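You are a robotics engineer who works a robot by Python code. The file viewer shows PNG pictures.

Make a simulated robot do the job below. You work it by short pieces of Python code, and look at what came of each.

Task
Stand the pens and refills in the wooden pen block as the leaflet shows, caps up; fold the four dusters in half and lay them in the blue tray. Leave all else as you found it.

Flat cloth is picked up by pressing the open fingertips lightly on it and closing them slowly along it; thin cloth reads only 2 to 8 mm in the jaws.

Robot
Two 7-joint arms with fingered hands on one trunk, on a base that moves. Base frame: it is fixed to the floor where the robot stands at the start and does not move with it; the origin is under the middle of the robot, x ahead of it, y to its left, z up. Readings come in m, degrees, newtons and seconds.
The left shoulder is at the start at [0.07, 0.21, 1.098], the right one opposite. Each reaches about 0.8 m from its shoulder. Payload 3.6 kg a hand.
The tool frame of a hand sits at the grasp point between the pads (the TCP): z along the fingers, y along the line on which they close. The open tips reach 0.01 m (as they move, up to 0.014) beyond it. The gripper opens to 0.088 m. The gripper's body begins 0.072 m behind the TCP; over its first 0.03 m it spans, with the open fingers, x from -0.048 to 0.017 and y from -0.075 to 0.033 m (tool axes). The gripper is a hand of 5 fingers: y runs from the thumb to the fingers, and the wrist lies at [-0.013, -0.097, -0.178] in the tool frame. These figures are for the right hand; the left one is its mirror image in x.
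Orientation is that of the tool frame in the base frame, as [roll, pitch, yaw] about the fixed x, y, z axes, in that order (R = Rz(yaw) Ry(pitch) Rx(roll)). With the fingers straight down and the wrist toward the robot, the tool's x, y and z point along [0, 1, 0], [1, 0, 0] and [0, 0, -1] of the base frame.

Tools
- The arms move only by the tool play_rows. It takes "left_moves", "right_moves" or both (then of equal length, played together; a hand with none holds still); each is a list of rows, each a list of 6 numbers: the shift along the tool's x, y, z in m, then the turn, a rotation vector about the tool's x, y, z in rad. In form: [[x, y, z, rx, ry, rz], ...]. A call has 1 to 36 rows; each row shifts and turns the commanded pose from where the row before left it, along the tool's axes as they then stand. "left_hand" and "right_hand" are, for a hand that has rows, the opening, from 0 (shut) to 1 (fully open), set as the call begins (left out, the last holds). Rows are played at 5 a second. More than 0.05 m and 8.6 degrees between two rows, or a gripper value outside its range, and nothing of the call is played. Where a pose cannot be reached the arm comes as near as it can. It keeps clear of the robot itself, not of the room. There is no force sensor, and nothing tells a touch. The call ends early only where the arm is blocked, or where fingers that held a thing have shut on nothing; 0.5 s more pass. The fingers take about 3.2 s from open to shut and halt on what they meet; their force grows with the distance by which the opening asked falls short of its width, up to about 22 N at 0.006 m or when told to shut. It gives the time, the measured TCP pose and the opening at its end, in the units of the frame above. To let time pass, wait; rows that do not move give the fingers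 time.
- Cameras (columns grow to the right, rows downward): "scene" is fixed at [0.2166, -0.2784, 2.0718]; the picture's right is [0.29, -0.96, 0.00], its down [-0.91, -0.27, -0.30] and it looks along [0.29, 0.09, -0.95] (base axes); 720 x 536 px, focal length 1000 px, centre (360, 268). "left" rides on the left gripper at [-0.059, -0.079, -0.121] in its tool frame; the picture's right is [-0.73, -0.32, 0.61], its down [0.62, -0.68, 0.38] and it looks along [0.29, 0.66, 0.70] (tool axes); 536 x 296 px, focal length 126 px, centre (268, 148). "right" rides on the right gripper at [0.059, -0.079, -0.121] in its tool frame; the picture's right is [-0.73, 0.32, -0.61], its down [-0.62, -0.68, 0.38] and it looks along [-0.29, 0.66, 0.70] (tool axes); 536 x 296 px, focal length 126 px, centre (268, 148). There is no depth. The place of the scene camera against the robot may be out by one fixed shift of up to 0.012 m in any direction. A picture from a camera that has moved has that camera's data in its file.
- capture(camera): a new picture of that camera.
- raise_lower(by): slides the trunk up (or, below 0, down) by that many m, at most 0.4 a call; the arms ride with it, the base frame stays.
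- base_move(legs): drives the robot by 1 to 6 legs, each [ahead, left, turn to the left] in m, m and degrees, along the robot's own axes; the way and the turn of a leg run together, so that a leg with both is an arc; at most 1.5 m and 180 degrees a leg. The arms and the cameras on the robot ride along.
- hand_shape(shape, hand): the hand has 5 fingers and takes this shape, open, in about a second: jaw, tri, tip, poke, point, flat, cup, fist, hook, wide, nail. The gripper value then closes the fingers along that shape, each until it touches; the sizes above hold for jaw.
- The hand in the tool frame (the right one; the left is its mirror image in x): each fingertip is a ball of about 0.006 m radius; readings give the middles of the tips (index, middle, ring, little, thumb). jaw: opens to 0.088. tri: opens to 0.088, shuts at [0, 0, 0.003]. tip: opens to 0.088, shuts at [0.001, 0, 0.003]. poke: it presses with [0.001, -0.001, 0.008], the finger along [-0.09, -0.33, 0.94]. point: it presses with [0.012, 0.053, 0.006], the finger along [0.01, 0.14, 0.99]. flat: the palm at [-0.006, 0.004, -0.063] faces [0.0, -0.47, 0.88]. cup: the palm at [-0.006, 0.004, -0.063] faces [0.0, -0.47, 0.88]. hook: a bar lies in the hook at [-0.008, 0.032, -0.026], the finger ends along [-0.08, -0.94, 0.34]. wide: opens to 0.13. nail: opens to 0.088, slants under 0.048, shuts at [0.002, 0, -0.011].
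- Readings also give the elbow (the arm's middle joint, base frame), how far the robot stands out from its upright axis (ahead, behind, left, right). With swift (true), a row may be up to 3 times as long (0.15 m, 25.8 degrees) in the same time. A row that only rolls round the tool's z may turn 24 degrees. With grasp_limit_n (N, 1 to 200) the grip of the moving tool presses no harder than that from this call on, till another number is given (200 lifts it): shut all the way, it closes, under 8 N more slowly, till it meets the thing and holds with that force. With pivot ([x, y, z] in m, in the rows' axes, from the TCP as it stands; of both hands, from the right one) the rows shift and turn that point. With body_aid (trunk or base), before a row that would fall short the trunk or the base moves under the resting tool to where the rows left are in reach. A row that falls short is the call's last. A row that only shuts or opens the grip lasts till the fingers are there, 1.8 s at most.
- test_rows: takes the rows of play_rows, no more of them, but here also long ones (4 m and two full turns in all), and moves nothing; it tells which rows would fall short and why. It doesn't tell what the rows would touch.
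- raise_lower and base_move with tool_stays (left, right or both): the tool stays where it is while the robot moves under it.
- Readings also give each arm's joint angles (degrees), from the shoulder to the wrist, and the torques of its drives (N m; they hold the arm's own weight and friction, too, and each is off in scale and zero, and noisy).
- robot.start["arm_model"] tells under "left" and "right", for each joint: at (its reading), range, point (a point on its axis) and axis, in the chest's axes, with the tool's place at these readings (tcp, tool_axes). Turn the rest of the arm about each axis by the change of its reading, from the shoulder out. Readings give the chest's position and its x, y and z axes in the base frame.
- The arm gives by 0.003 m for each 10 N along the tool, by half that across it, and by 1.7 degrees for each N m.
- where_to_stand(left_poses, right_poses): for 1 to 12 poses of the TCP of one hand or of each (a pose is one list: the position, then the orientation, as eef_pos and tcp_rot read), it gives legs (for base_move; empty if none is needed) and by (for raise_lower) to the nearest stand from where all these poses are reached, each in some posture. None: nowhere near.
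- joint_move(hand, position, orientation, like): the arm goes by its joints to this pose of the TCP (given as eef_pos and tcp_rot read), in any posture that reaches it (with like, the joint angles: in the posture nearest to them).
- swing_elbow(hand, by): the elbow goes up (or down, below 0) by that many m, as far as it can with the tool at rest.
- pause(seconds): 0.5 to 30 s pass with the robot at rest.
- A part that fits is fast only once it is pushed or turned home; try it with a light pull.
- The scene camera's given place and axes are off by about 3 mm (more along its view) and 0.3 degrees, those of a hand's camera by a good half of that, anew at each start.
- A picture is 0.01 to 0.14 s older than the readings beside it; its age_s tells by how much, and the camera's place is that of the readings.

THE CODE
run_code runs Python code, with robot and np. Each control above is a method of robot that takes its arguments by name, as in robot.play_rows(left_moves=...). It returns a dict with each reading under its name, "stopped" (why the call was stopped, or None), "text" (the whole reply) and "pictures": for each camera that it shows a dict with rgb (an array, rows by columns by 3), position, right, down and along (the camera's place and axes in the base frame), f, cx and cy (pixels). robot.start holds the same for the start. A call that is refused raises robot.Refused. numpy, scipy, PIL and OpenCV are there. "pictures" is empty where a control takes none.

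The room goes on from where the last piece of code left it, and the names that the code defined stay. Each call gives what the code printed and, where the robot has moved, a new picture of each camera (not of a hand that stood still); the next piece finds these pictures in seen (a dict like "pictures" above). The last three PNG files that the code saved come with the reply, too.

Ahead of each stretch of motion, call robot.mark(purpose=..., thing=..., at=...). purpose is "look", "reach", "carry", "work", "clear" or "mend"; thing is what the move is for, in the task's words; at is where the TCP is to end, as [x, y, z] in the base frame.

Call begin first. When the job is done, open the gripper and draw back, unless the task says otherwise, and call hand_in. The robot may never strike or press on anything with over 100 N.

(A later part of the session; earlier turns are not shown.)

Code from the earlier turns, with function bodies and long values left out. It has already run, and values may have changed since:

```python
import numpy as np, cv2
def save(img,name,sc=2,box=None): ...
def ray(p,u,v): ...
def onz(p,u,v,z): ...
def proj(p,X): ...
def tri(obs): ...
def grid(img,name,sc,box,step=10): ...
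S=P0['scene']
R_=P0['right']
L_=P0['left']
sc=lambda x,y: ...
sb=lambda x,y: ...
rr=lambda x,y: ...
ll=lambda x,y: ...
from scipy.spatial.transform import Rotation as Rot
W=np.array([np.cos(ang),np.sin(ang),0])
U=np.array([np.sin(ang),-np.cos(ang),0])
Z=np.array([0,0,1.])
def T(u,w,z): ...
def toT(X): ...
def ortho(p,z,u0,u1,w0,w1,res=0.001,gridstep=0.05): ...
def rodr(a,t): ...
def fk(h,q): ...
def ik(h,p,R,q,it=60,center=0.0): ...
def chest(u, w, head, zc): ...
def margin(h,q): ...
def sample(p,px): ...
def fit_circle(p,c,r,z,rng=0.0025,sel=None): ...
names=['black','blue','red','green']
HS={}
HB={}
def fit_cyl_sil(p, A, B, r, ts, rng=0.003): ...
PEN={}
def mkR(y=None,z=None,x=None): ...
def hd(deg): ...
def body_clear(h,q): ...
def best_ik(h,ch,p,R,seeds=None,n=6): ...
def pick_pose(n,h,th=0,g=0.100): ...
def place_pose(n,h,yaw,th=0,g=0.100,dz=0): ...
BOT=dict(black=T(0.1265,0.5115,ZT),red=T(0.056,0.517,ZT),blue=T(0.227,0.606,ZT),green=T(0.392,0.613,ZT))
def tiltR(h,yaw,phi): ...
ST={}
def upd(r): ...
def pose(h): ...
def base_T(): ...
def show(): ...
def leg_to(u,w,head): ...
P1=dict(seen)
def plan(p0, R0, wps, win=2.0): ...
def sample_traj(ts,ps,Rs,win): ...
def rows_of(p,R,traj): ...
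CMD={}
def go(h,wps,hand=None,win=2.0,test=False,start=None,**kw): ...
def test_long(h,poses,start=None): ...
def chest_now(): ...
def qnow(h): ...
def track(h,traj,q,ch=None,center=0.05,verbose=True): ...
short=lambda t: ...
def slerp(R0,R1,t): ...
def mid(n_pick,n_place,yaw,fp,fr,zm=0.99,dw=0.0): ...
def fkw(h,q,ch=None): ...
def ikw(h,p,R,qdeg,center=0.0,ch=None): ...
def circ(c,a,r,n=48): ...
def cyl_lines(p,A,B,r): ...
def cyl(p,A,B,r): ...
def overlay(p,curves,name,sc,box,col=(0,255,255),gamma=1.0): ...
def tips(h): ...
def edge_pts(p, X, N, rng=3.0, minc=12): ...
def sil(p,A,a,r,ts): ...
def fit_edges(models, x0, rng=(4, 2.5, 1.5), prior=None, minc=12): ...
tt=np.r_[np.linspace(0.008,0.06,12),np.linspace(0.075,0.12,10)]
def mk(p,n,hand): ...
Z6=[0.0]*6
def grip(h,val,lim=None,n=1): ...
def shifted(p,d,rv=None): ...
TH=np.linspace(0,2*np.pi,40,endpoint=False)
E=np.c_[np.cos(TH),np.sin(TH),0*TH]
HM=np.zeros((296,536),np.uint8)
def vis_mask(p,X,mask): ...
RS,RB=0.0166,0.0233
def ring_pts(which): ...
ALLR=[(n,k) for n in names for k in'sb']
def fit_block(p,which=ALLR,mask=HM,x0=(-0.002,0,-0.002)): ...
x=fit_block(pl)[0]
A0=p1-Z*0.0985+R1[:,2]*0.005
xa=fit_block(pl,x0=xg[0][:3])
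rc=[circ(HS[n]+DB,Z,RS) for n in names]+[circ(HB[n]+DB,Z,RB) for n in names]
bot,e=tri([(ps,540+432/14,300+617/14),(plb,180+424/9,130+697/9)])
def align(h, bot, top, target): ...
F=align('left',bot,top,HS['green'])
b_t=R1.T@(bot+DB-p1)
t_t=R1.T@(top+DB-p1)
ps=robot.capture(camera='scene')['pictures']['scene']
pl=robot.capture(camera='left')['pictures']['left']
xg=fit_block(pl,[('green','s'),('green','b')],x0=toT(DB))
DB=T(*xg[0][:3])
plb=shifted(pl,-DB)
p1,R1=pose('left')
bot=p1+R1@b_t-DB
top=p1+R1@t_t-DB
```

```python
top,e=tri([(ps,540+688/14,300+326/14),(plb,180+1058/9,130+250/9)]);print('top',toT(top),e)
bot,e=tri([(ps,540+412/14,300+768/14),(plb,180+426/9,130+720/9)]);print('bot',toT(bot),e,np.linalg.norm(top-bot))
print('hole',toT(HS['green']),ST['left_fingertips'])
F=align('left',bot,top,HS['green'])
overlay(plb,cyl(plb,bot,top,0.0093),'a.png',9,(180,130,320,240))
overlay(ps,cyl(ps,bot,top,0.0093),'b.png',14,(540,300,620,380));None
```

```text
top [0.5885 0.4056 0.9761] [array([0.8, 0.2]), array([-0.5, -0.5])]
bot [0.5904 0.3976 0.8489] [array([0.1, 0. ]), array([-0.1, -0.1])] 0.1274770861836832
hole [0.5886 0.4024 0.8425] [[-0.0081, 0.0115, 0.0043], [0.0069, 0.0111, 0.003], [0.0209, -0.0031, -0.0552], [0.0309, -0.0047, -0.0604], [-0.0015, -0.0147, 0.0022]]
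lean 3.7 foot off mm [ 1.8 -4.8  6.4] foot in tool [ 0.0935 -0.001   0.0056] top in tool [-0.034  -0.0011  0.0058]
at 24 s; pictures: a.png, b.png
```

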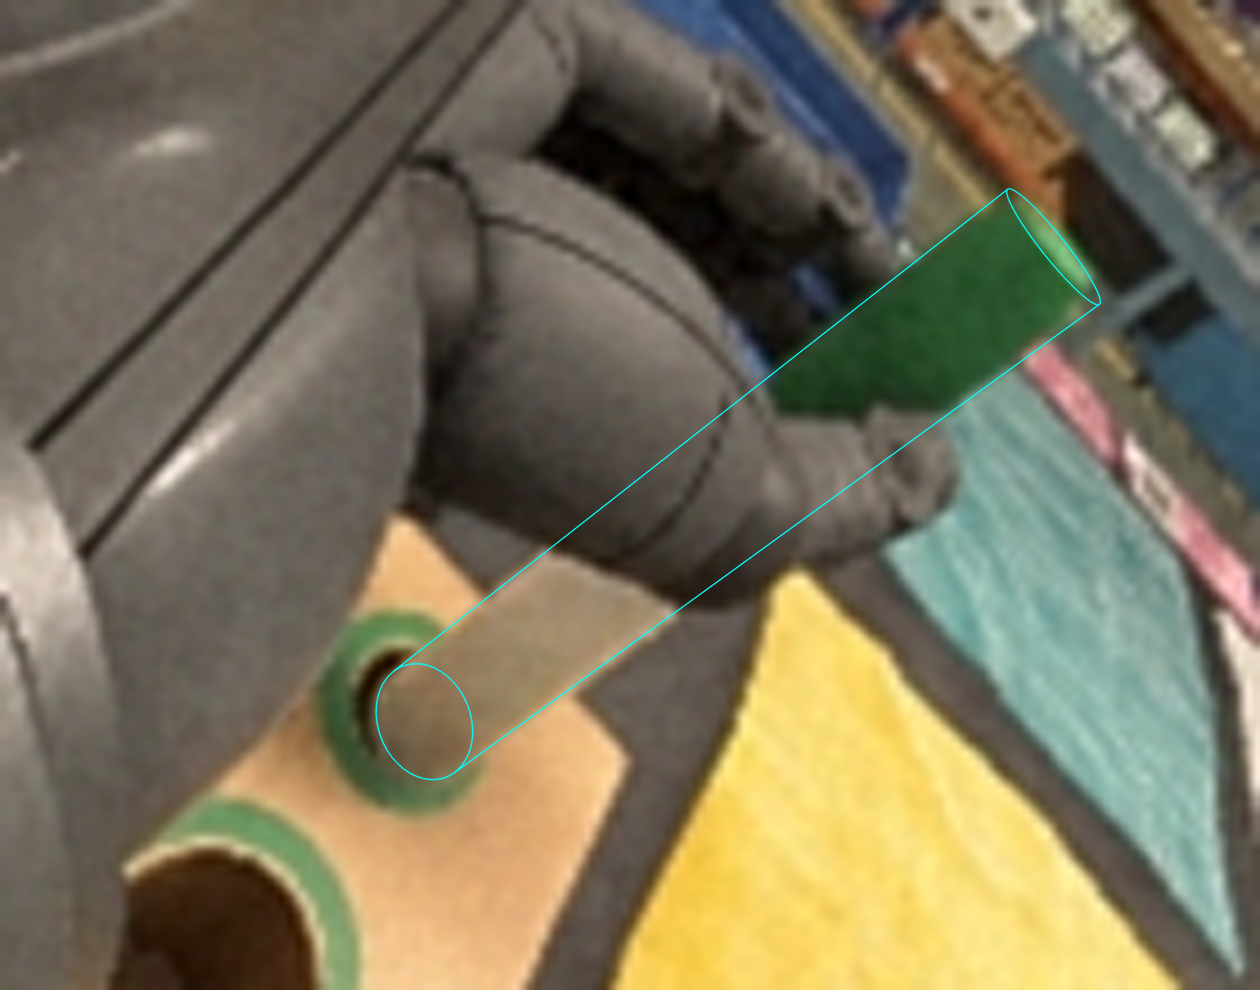

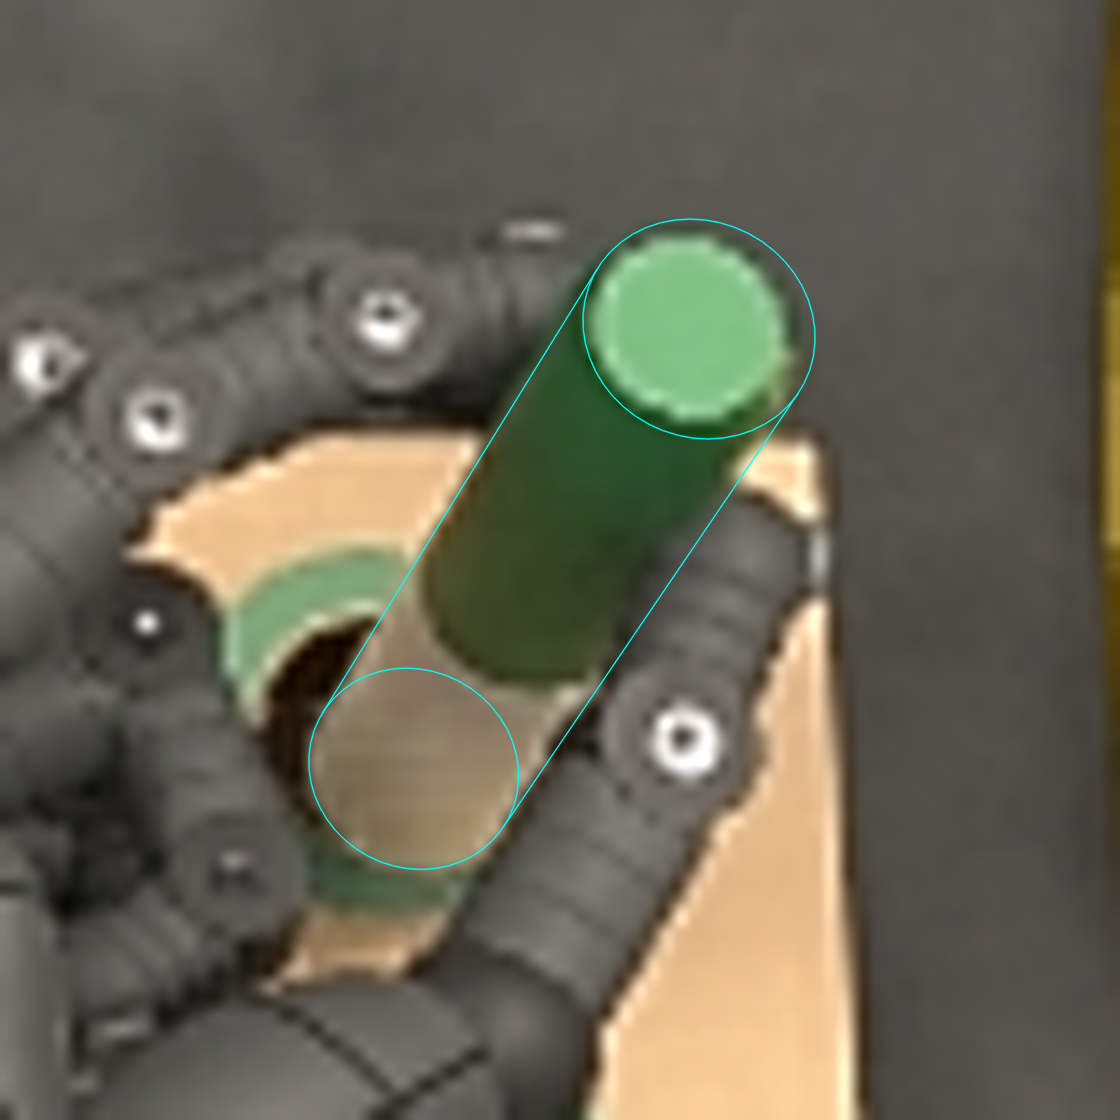

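```python
c2=robot.capture(camera='scene');ps2=c2['pictures']['scene'];print(c2.get('time_s'))
def capc(p,box,ch=1):
    x0,y0,x1,y1=box;im=p['rgb'][y0:y1,x0:x1].astype(float)
    m=(im[...,1]>160)&(im[...,0]<170)&(im[...,2]<170);yy,xx=np.nonzero(m);return xx.mean()+x0+.5,yy.mean()+y0+.5,m.sum()
print(capc(ps,(578,312,602,334)),capc(ps2,(578,312,602,334)))
d=np.abs(ps2['rgb'][335:368,555:590].astype(float)-ps['rgb'][335:368,555:590]).mean();print(d)
if d<5:
    r=go('left',[(*F(0.003),0.006,2),(*F(-0.008),0.005)],win=1.0)
    ps=robot.capture(camera='scene')['pictures']['scene'];pl=robot.capture(camera='left')['pictures']['left']
    save(ps['rgb'],'b.png',14,(540,300,620,380));save(pl['rgb'],'a.png',9,(180,130,320,240));print(ST['left_fingertips'])
```

```text
None
(np.float64(589.3283582089553), np.float64(323.42537313432837), np.int64(134)) (np.float64(589.2164179104477), np.float64(323.43283582089555), np.int64(134))
1.152092352092352
6 rows; stopped None err mm [0.3 0.1 0.3] deg 0.11 open 0.0123 q [-26.0, -1.3, 0.5, 94.2, -30.4, 24.8, 117.3]
[[-0.0081, 0.0115, 0.0043], [0.0079, 0.0123, 0.0033], [0.0209, -0.0031, -0.0552], [0.0309, -0.0047, -0.0604], [-0.0004, -0.0147, 0.002]]
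at 26 s; pictures: scene, left, b.png, a.png
```

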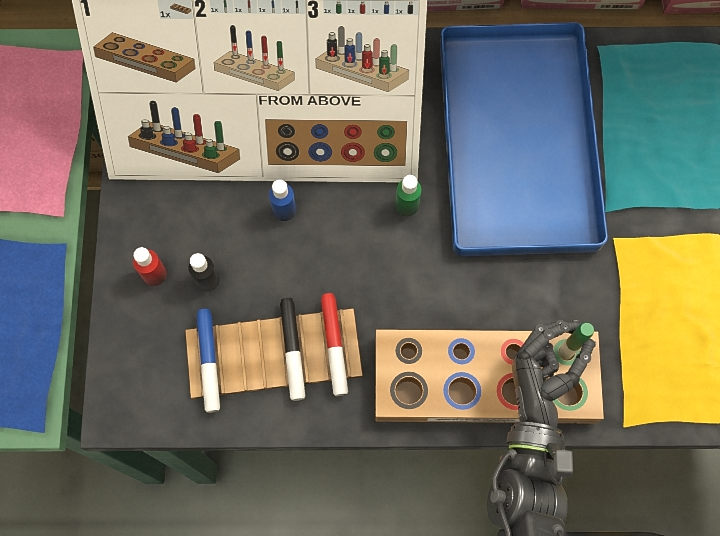

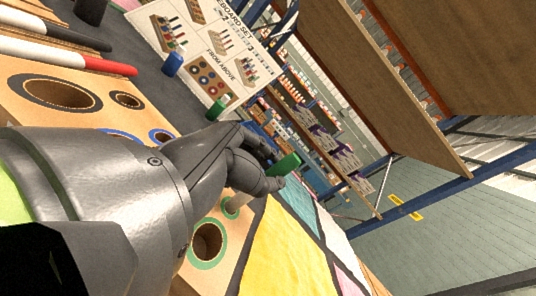

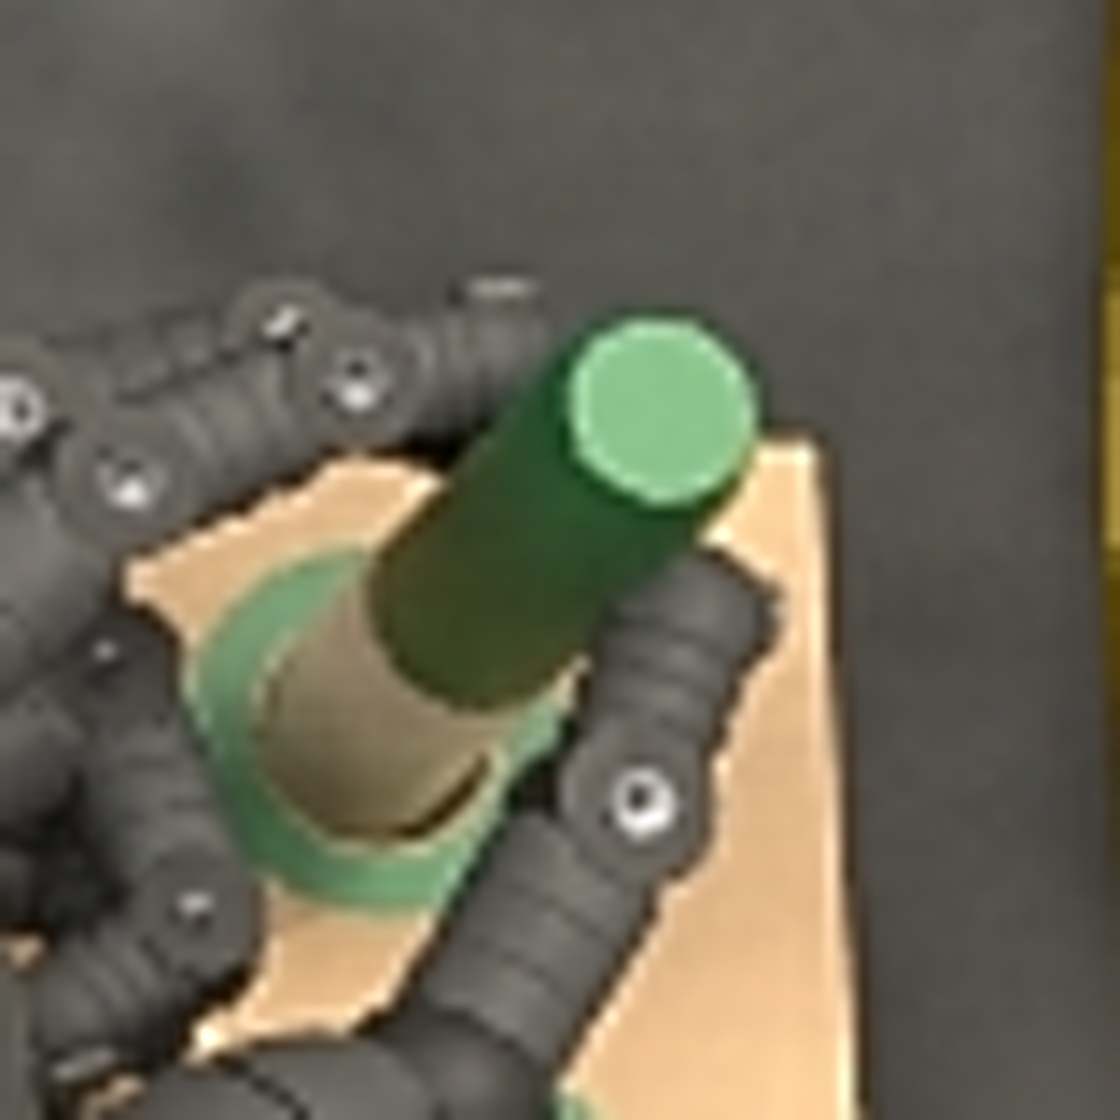

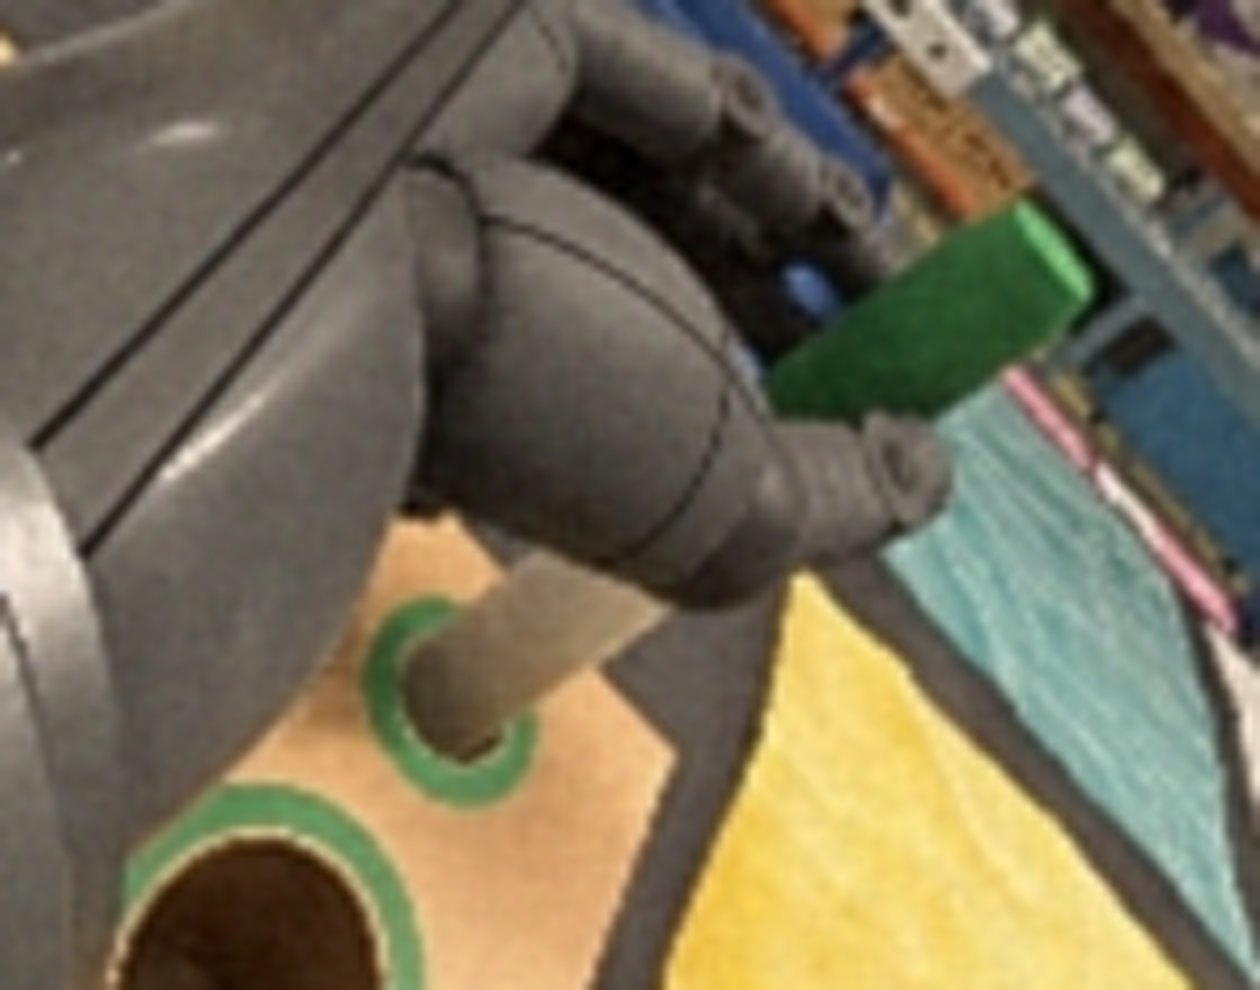

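```python
pz,Rz=F(-0.026);pz=pz+T(0.0005,-0.0005,0)
r=go('left',[(pz,Rz,0.007)],win=1.0);print(ST['left_fingertips'],ST['left_joint torques'])
ps=robot.capture(camera='scene')['pictures']['scene'];pl=robot.capture(camera='left')['pictures']['left']
save(ps['rgb'],'b.png',14,(540,300,620,380));save(pl['rgb'],'a.png',9,(180,130,320,240))
```

```text
4 rows; stopped None err mm [ 0.1 -0.2  0.5] deg 0.25 open 0.0126 q [-24.6, -0.6, -0.2, 89.4, -25.3, 27.5, 112.4]
[[-0.0081, 0.0115, 0.0043], [0.0079, 0.0123, 0.0033], [0.0209, -0.0031, -0.0552], [0.0309, -0.0047, -0.0604], [-0.0004, -0.0147, 0.002]] [1.34, 0.45, 0.27, 5.68, 0.13, 0.64, -0.18]
at 27 s; pictures: scene, left, b.png, a.png
```

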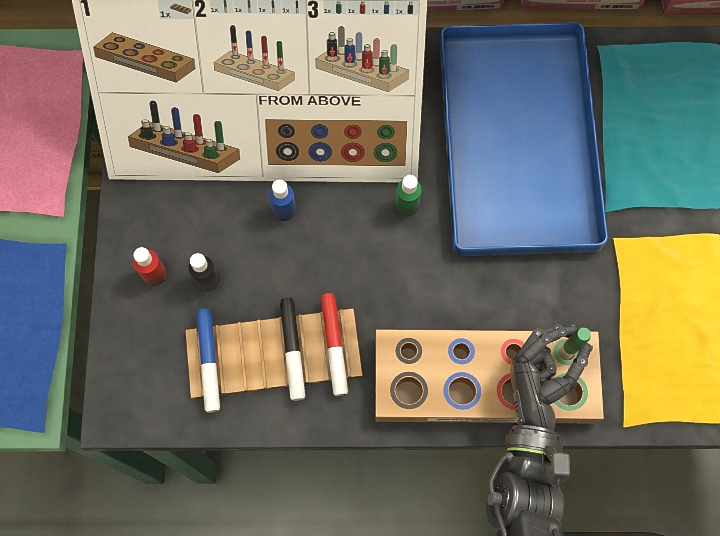

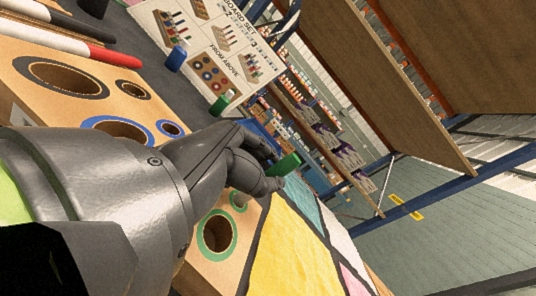

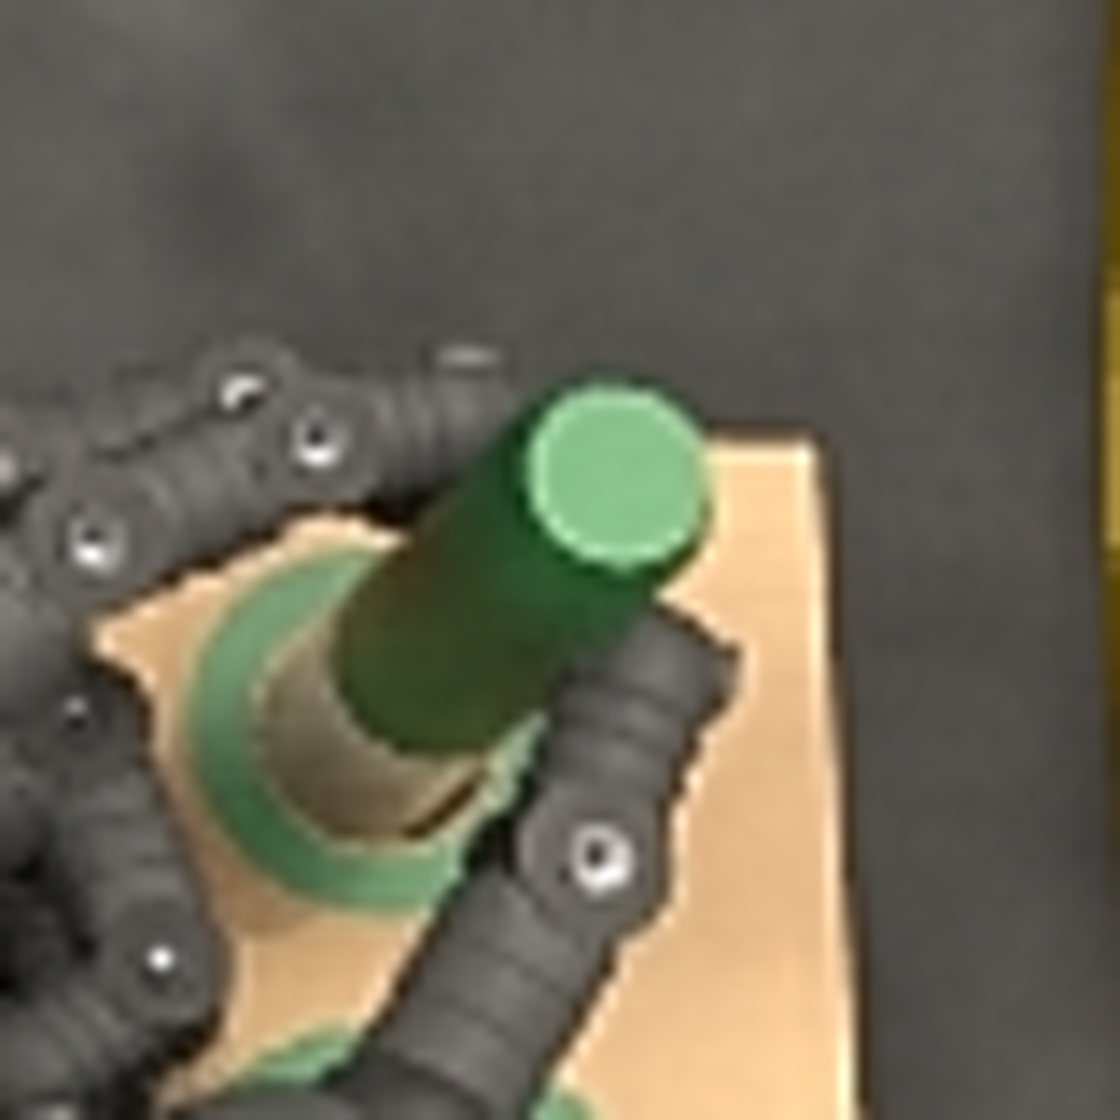

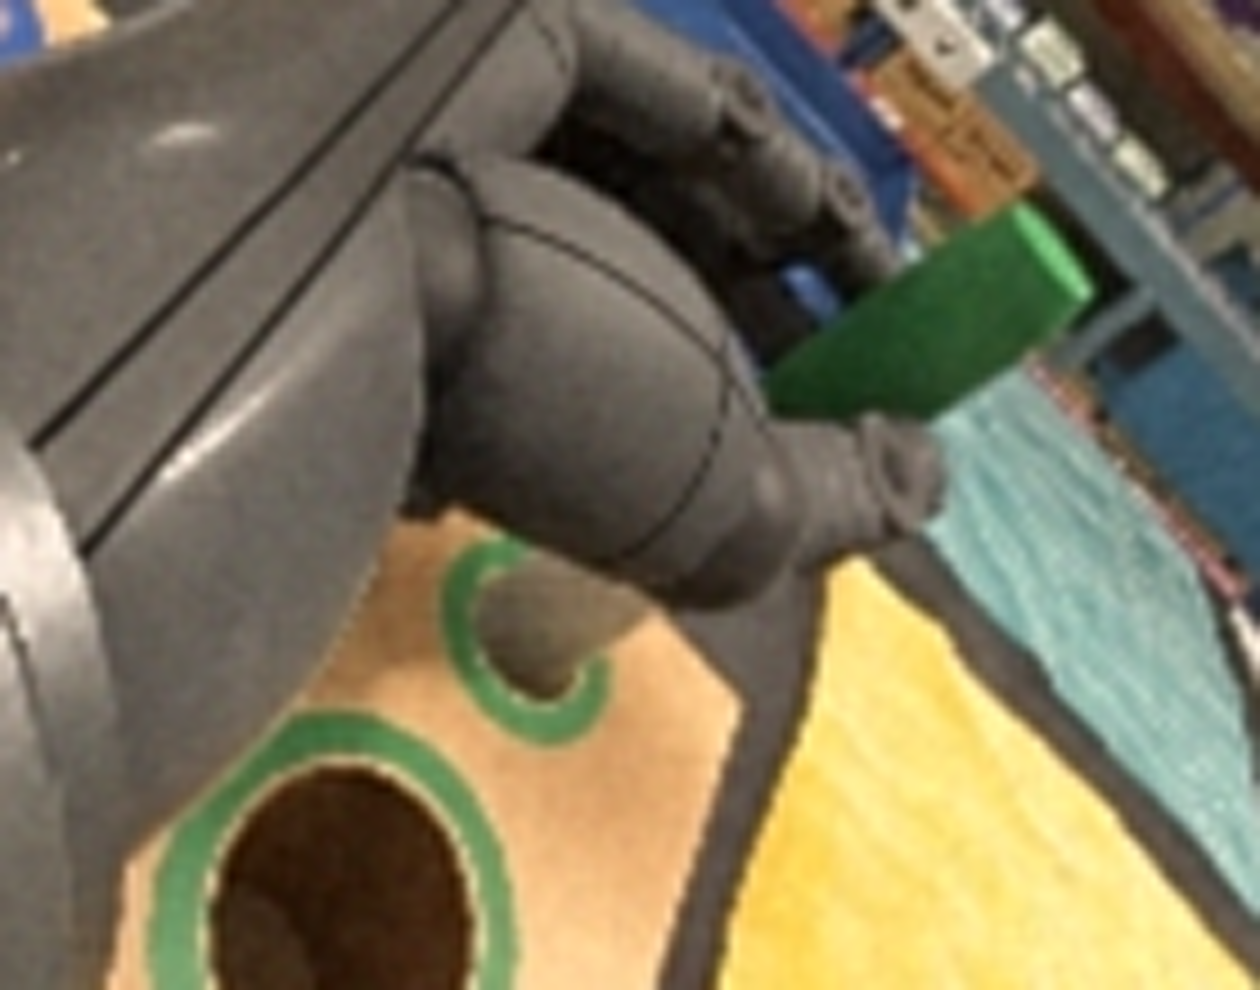

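```python
pl_prev=pl
r=go('left',[(pz-Z*0.004,Rz,0.004)],win=1.0);print(ST['left_fingertips'],ST['left_joint torques'],toT(pose('left')[0]))
ps=robot.capture(camera='scene')['pictures']['scene'];pl=robot.capture(camera='left')['pictures']['left']
save(pl['rgb'],'a.png',9,(180,130,320,240))
xg=fit_block(pl,[('green','b')],x0=toT(DB));print(xg)
cv=[circ(HB['green']+T(*xg[0][:3])-Z*d,Z,0.017) for d in(0,0.03,0.035)]
overlay(pl,cv,'b.png',14,(185,195,255,275),gamma=0.45);None
```

```text
3 rows; stopped None err mm [ 0.2 -0.   2.1] deg 0.68 open 0.0125 q [-24.1, -1.4, 0.4, 88.1, -25.0, 28.8, 111.4]
[[-0.0081, 0.0115, 0.0043], [0.0079, 0.0123, 0.0033], [0.0209, -0.0031, -0.0552], [0.0309, -0.0047, -0.0604], [-0.0004, -0.0147, 0.002]] [0.05, -0.06, 0.79, 3.27, -0.25, -0.18, -0.33] [0.5832 0.4016 0.9064]
(array([-0.0014,  0.002 , -0.0011,  0.    ]), array([0.0006, 0.0012, 0.0016, 0.0003]), np.float64(0.07353274224085511), [29])
at 28 s; pictures: scene, a.png, b.png
```

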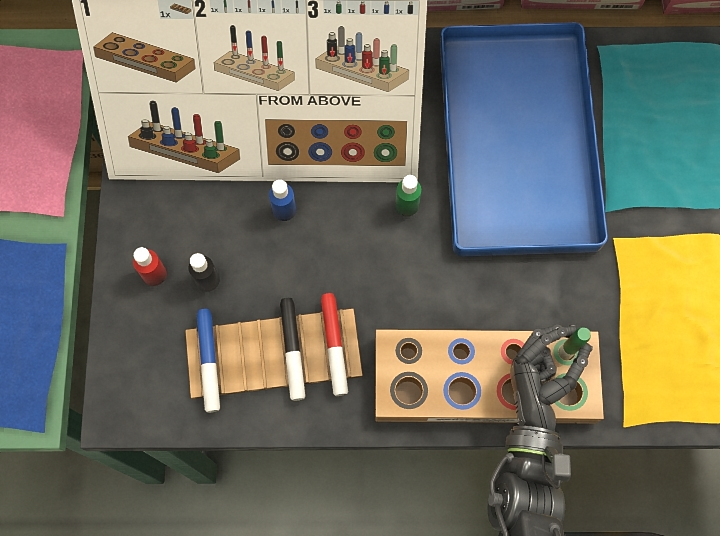

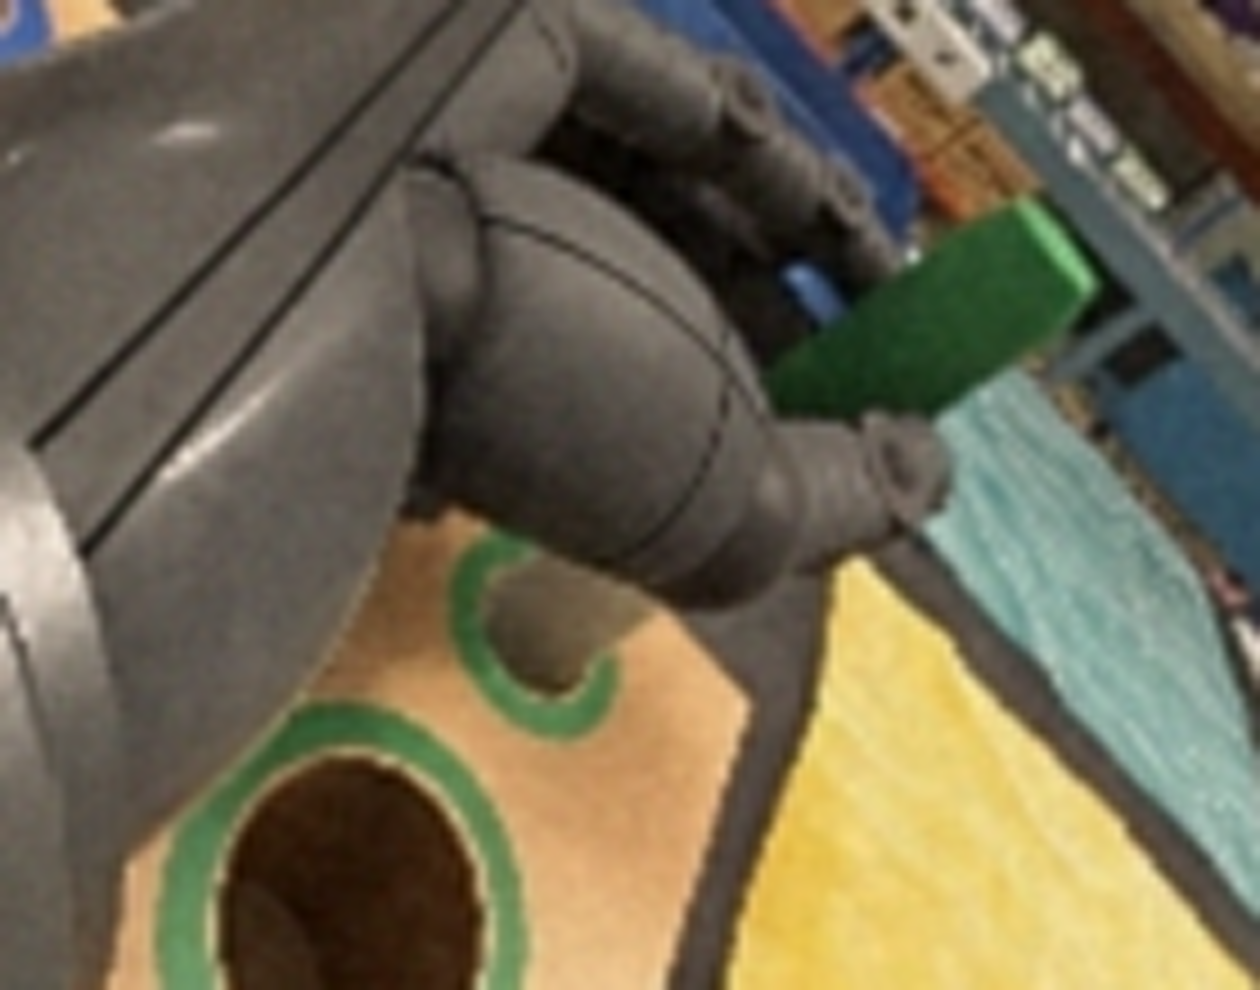

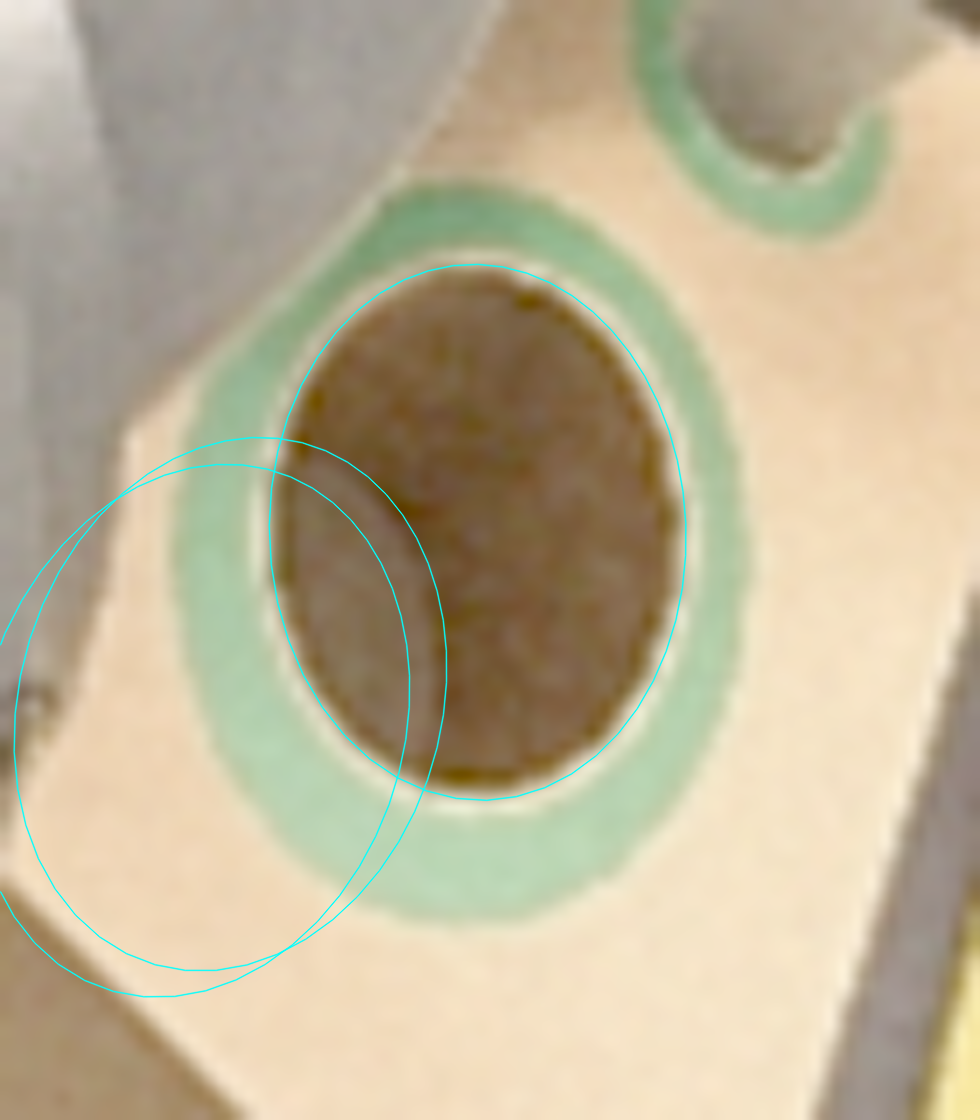

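```python
def refit_pen(p,n):
    A,B=PEN[n];a0=(B-A)/np.linalg.norm(B-A);nn=np.cross(a0,Z)
    def f(x):
        a=a0+nn*x[1]/0.1;a/=np.linalg.norm(a);A1=A+nn*x[0]+a0*x[2]
        X,N=sil(p,A1,a,0.0094,(tt,tt))
        e=np.linspace(-0.004,0.004,5)[:,None]*nn
        return np.vstack([X,A1+a*0.0665+Z*0.009+e*0.7]),np.vstack([N,np.tile(a,(5,1))])
    x,sd,md,c=fit_edges([(p,f,1)],[0,0,0],rng=(3,2,1.5))
    a=a0+nn*x[1]/0.1;a/=np.linalg.norm(a);A1=A+nn*x[0]+a0*x[2];return A1,A1+a*0.1345,x
for n in('red','blue','black'):
    print(n,refit_pen(S,n)[2],refit_pen(ps,n)[2])
def pick2(p,n,g=0.100):
    x0=refit_pen(S,n)[2];A,B,x=refit_pen(p,n);a=(B-A)/np.linalg.norm(B-A)
    P=A+a*(g-x0[2])+U*-0.003;P[2]=0.8202
    return P,mkR(x=-a,z=-Z)
def hand_sph(h,op=0.04):
    t=op/2+0.006
    s=[(0.007,t,0.003,.008),(-0.007,t,0.003,.008),(0,-t,0.002,.009),(0.007,t+0.012,-0.022,.009),(-0.007,t+0.012,-0.022,.009),(0,-t-0.008,-0.015,.009),(0,-0.03,-0.04,.013),(0,-0.025,-0.06,.02),
       (-0.025,0.012,-0.03,.011),(-0.036,0.008,-0.036,.011)]+[(x,0.025,-0.052,.012) for x in(0.008,-0.01,-0.025,-0.037)]+[(x,y,z,.021) for x in(-0.002,-0.027) for y,z in((0.002,-0.072),(-0.02,-0.09))]+[(-0.013,-0.052,-0.118,.04),(-0.013,-0.075,-0.149,.04),(-0.013,-0.097,-0.178,.056),(0.062,-0.085,-0.128,.024)]
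    s=np.array(s)
    if h=='left':s[:,0]*=-1
    return s
OBS={'bot_'+n:('cap',toT(BOT[n]),0.070,0.016) for n in names}
OBS['block']=('box',[0.347,0.321,0.8],[0.628,0.434,0.8415]);OBS['table']=('box',[-1.0,0.287,0.7],[1.22,0.885,0.801])
OBS['trayL']=('box',[0.445,0.545,0.8],[0.458,0.88,0.835]);OBS['trayR']=('box',[0.638,0.545,0.8],[0.652,0.88,0.835]);OBS['trayN']=('box',[0.445,0.543,0.8],[0.652,0.553,0.835]);OBS['trayF']=('box',[0.445,0.87,0.8],[0.652,0.882,0.835])
OBS['shelf']=('box',[-1.0,0.89,0.3],[1.3,1.3,2.2]);OBS['leaflet']=('leaf',)
def dist_obs(C,o):
    if o[0]=='cap':
        q=C-o[1];q[...,2]-=np.clip(q[...,2],0,o[2]);return np.linalg.norm(q,axis=-1)-o[3]
    if o[0]=='box':
        lo,hi=np.array(o[1]),np.array(o[2]);q=np.maximum(lo-C,C-hi);return np.linalg.norm(np.maximum(q,0),axis=-1)+np.minimum(q.max(-1),0)
    e=np.array([0,np.cos(np.radians(59)),np.sin(np.radians(59))]);q=C-[0,0.648,0.802]
    s=np.clip(q@e,0,0.305);q=q-s[...,None]*e;q[...,0]-=np.clip(q[...,0],-0.012,0.415);return np.linalg.norm(q,axis=-1)-0.003
def clear(h,traj,op=0.04,extra=None,skip=(),top=4):
    s=hand_sph(h,op)
    if extra is not None:s=np.vstack([s,extra])
    C=np.array([toT(p+s[:,:3]@R.T) for p,R in traj]);out=[]
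    for k,o in OBS.items():
        if k in skip:continue
        d=dist_obs(C.copy(),o)-s[:,3];i,j=np.unravel_index(d.argmin(),d.shape);out.append((round(float(d.min()),3),k,int(i),int(j)))
    return sorted(out)[:top]
OBS['pen_green']=('cap',toT(HS['green']+DB)-[0,0,0.03],0.122,0.0095)
p0,R0=pose('left');pg,Rg=pick2(ps,'red');print(toT(pg))
back=p0-R0[:,2]*0.03+Z*0.02
pm=back+(pg-back)*0.55+W*0.03;pm[2]=0.98
w1=[(back,R0,0.015)];w2=[(pm,slerp(R0,Rg,0.45)),(pg+Z*0.05,Rg),(pg+Z*0.012,Rg,0.022),(pg,Rg,0.01)]
print(short(go('left',w1+w2,test=True)),clear('left',plan(p0,R0,w1+w2)))
```

```text
red [ 0.0007 -0.0007 -0.0192] [0.0053 0.0022 0.6042]
blue [ 0.0004 -0.0008 -0.0061] [ 0.0044 -0.0012 -0.172 ]
black [-0.0011 -0.0001  0.0997] [ 1.8536 49.6537 27.39  ]
[0.2036 1.0736 0.8202]
left hand would fall short: row 14, 15, 16, 17, 18, 19, 20, 21, 22, 23, 24, 25 (row 14: the arm is stretched; short by 0.034 m and 4.0 degrees; no clear posture reaches the last pose from here; it does with the base 0.6 m ahead and 0.0 to the left and the trunk moved by -0.15; with body_aid the robot looks for a place from which the rows are in reach) [(-0.239, 'shelf', 22, 20), (-0.033, 'leaflet', 16, 19), (0.007, 'pen_green', 3, 2), (0.018, 'block', 0, 13)]
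at 28 s; pictures: scene
```

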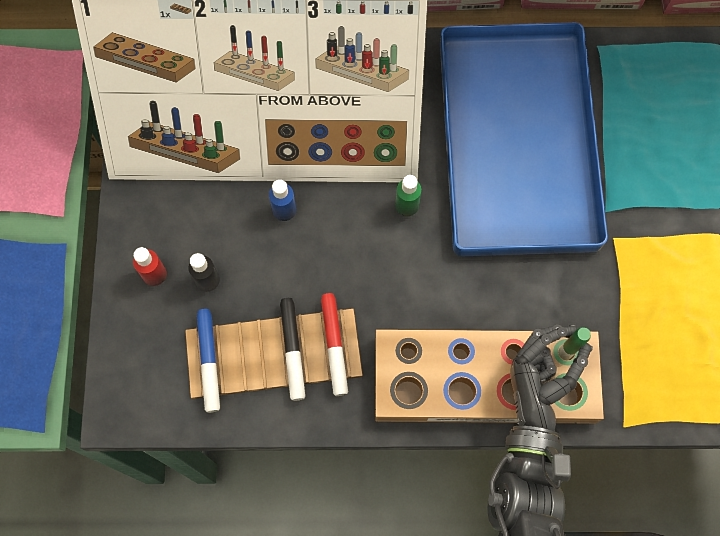

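```python
def refit_pen(p,n):
    A,B=PEN[n];a0=(B-A)/np.linalg.norm(B-A);nn=np.cross(a0,Z)
    tw=np.linspace(0.008,0.056,14);ts=np.r_[tw,np.linspace(0.075,0.12,10)]
    # coarse: centre of the white barrel
    o=np.linspace(-0.02,0.02,161);v=np.mean([sample(p,proj(p,A+a0*t+o[:,None]*nn)).min(-1) for t in(0.02,0.03,0.04)],0);c0=o[v>170].mean()
    def f(x):
        a=a0+nn*x[1]/0.1;a/=np.linalg.norm(a);return sil(p,A+nn*x[0],a,0.0094,(ts,ts))
    x,sd,md,c=fit_edges([(p,f,1)],[c0,0],rng=(2.5,2,1.5),prior=lambda x:np.array([x[1]/0.02]))
    a=a0+nn*x[1]/0.1;a/=np.linalg.norm(a);A1=A+nn*x[0]
    s=np.linspace(0.045,0.09,181);v=sample(p,proj(p,A1+s[:,None]*a+Z*0.009)).min(-1);seam=s[np.argmax(v<(v[:20].mean()+v[-20:].mean())/2)]
    return A1,a,np.r_[x,seam]
for n in('red','blue','black'):
    print(n,refit_pen(S,n)[2],refit_pen(ps,n)[2])
def pick2(p,n,g=0.100):
    x0=refit_pen(S,n)[2];A,a,x=refit_pen(p,n)
    P=A+a*(g+x[2]-x0[2])+U*-0.003;P[2]=0.8202
    return P,mkR(x=-a,z=-Z)
p0,R0=pose('left');pg,Rg=pick2(ps,'red');print(toT(pg),toT(Rg[:,0]))
back=p0-R0[:,2]*0.03+Z*0.02
pm=back+(pg-back)*0.55+W*0.03;pm[2]=0.98
w1=[(back,R0,0.015)];w2=[(pm,slerp(R0,Rg,0.45)),(pg+Z*0.05,Rg),(pg+Z*0.012,Rg,0.022),(pg,Rg,0.01)]
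print(short(go('left',w1+w2,test=True)),clear('left',plan(p0,R0,w1+w2)))
```

```text
red [ 0.0005 -0.0006  0.0602] [-0.0003  0.0009  0.0565]
blue [ 0.0004 -0.0008  0.061 ] [-0.001   0.0015  0.0612]
black [ 0.0006 -0.0007  0.0607] [-0.0006  0.0016  0.0595]
[0.2884 0.4522 0.8202] [ 0.1385 -0.9904  0.    ]
every row is in reach [(0.008, 'pen_green', 0, 2), (0.008, 'table', 19, 0), (0.018, 'block', 0, 13), (0.078, 'bot_green', 19, 21)]
at 28 s; pictures: scene
```

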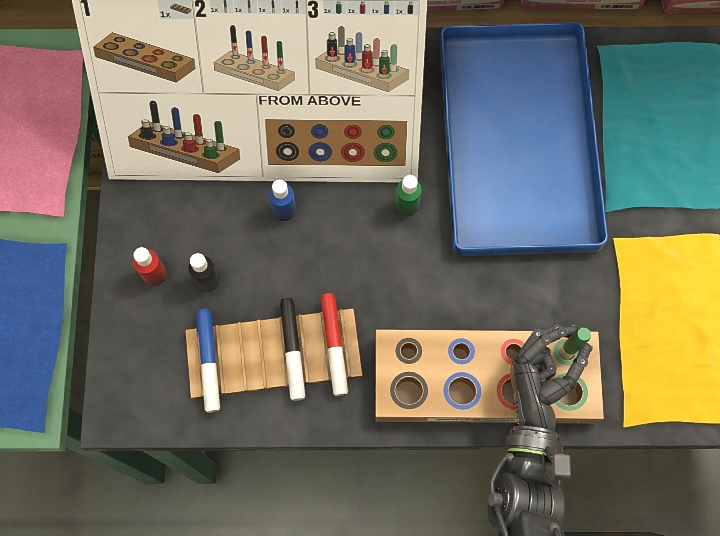

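```python
def play(h,traj,hand=None,start=None,pre=0,**kw):
    p,R=start or pose(h);rows=[Z6]*pre+rows_of(p,R,traj);a={h+'_moves':rows}
    if hand is not None:a[h+'_hand']=float(hand)
    r=upd(robot.play_rows(**a,**kw));CMD[h]=traj[-1];pm,Rm=pose(h)
    print(len(rows),'rows; stopped',r['stopped'],'err mm',np.round(toT(pm-traj[-1][0])*1000,1),'deg',np.round(np.degrees(Rot.from_matrix(Rm@traj[-1][1].T).magnitude()),2),'open',ST[h+'_opening'],'q',ST[h+'_joint angles'])
    return r
def cap2(h='left'):
    return robot.capture(camera='scene')['pictures']['scene'],robot.capture(camera=h)['pictures'][h]
OP=0.040/0.088
robot.mark(purpose='clear',thing='green pen',at=back.tolist())
r=play('left',plan(p0,R0,w1,1.5),hand=OP,pre=4)
robot.mark(purpose='reach',thing='red pen',at=pg.tolist())
t=short(go('left',w2,test=True));print(t)
if t.startswith('every'):
    r=go('left',w2)
    ps,pl=cap2();p1,R1=pose('left')
    A=pg-(-Rg[:,0])*0.1;A[2]=0.8152
    overlay(pl,cyl(pl,A,A-Rg[:,0]*0.1345,0.0093)+tips('left'),'a.png',6,(200,100,370,280),gamma=0.7)
```

```text
8 rows; stopped None err mm [-0.1  0.6 -2.4] deg 0.4 open 0.039 q [-29.1, 2.1, 0.8, 95.1, -23.8, 26.7, 113.9]
every row is in reach
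18 rows; stopped None err mm [-0.4 -0.1  0.7] deg 0.09 open 0.039 q [55.8, 45.3, -102.0, 66.5, 48.7, -73.9, 141.6]
at 36 s; pictures: scene, left, a.png
```

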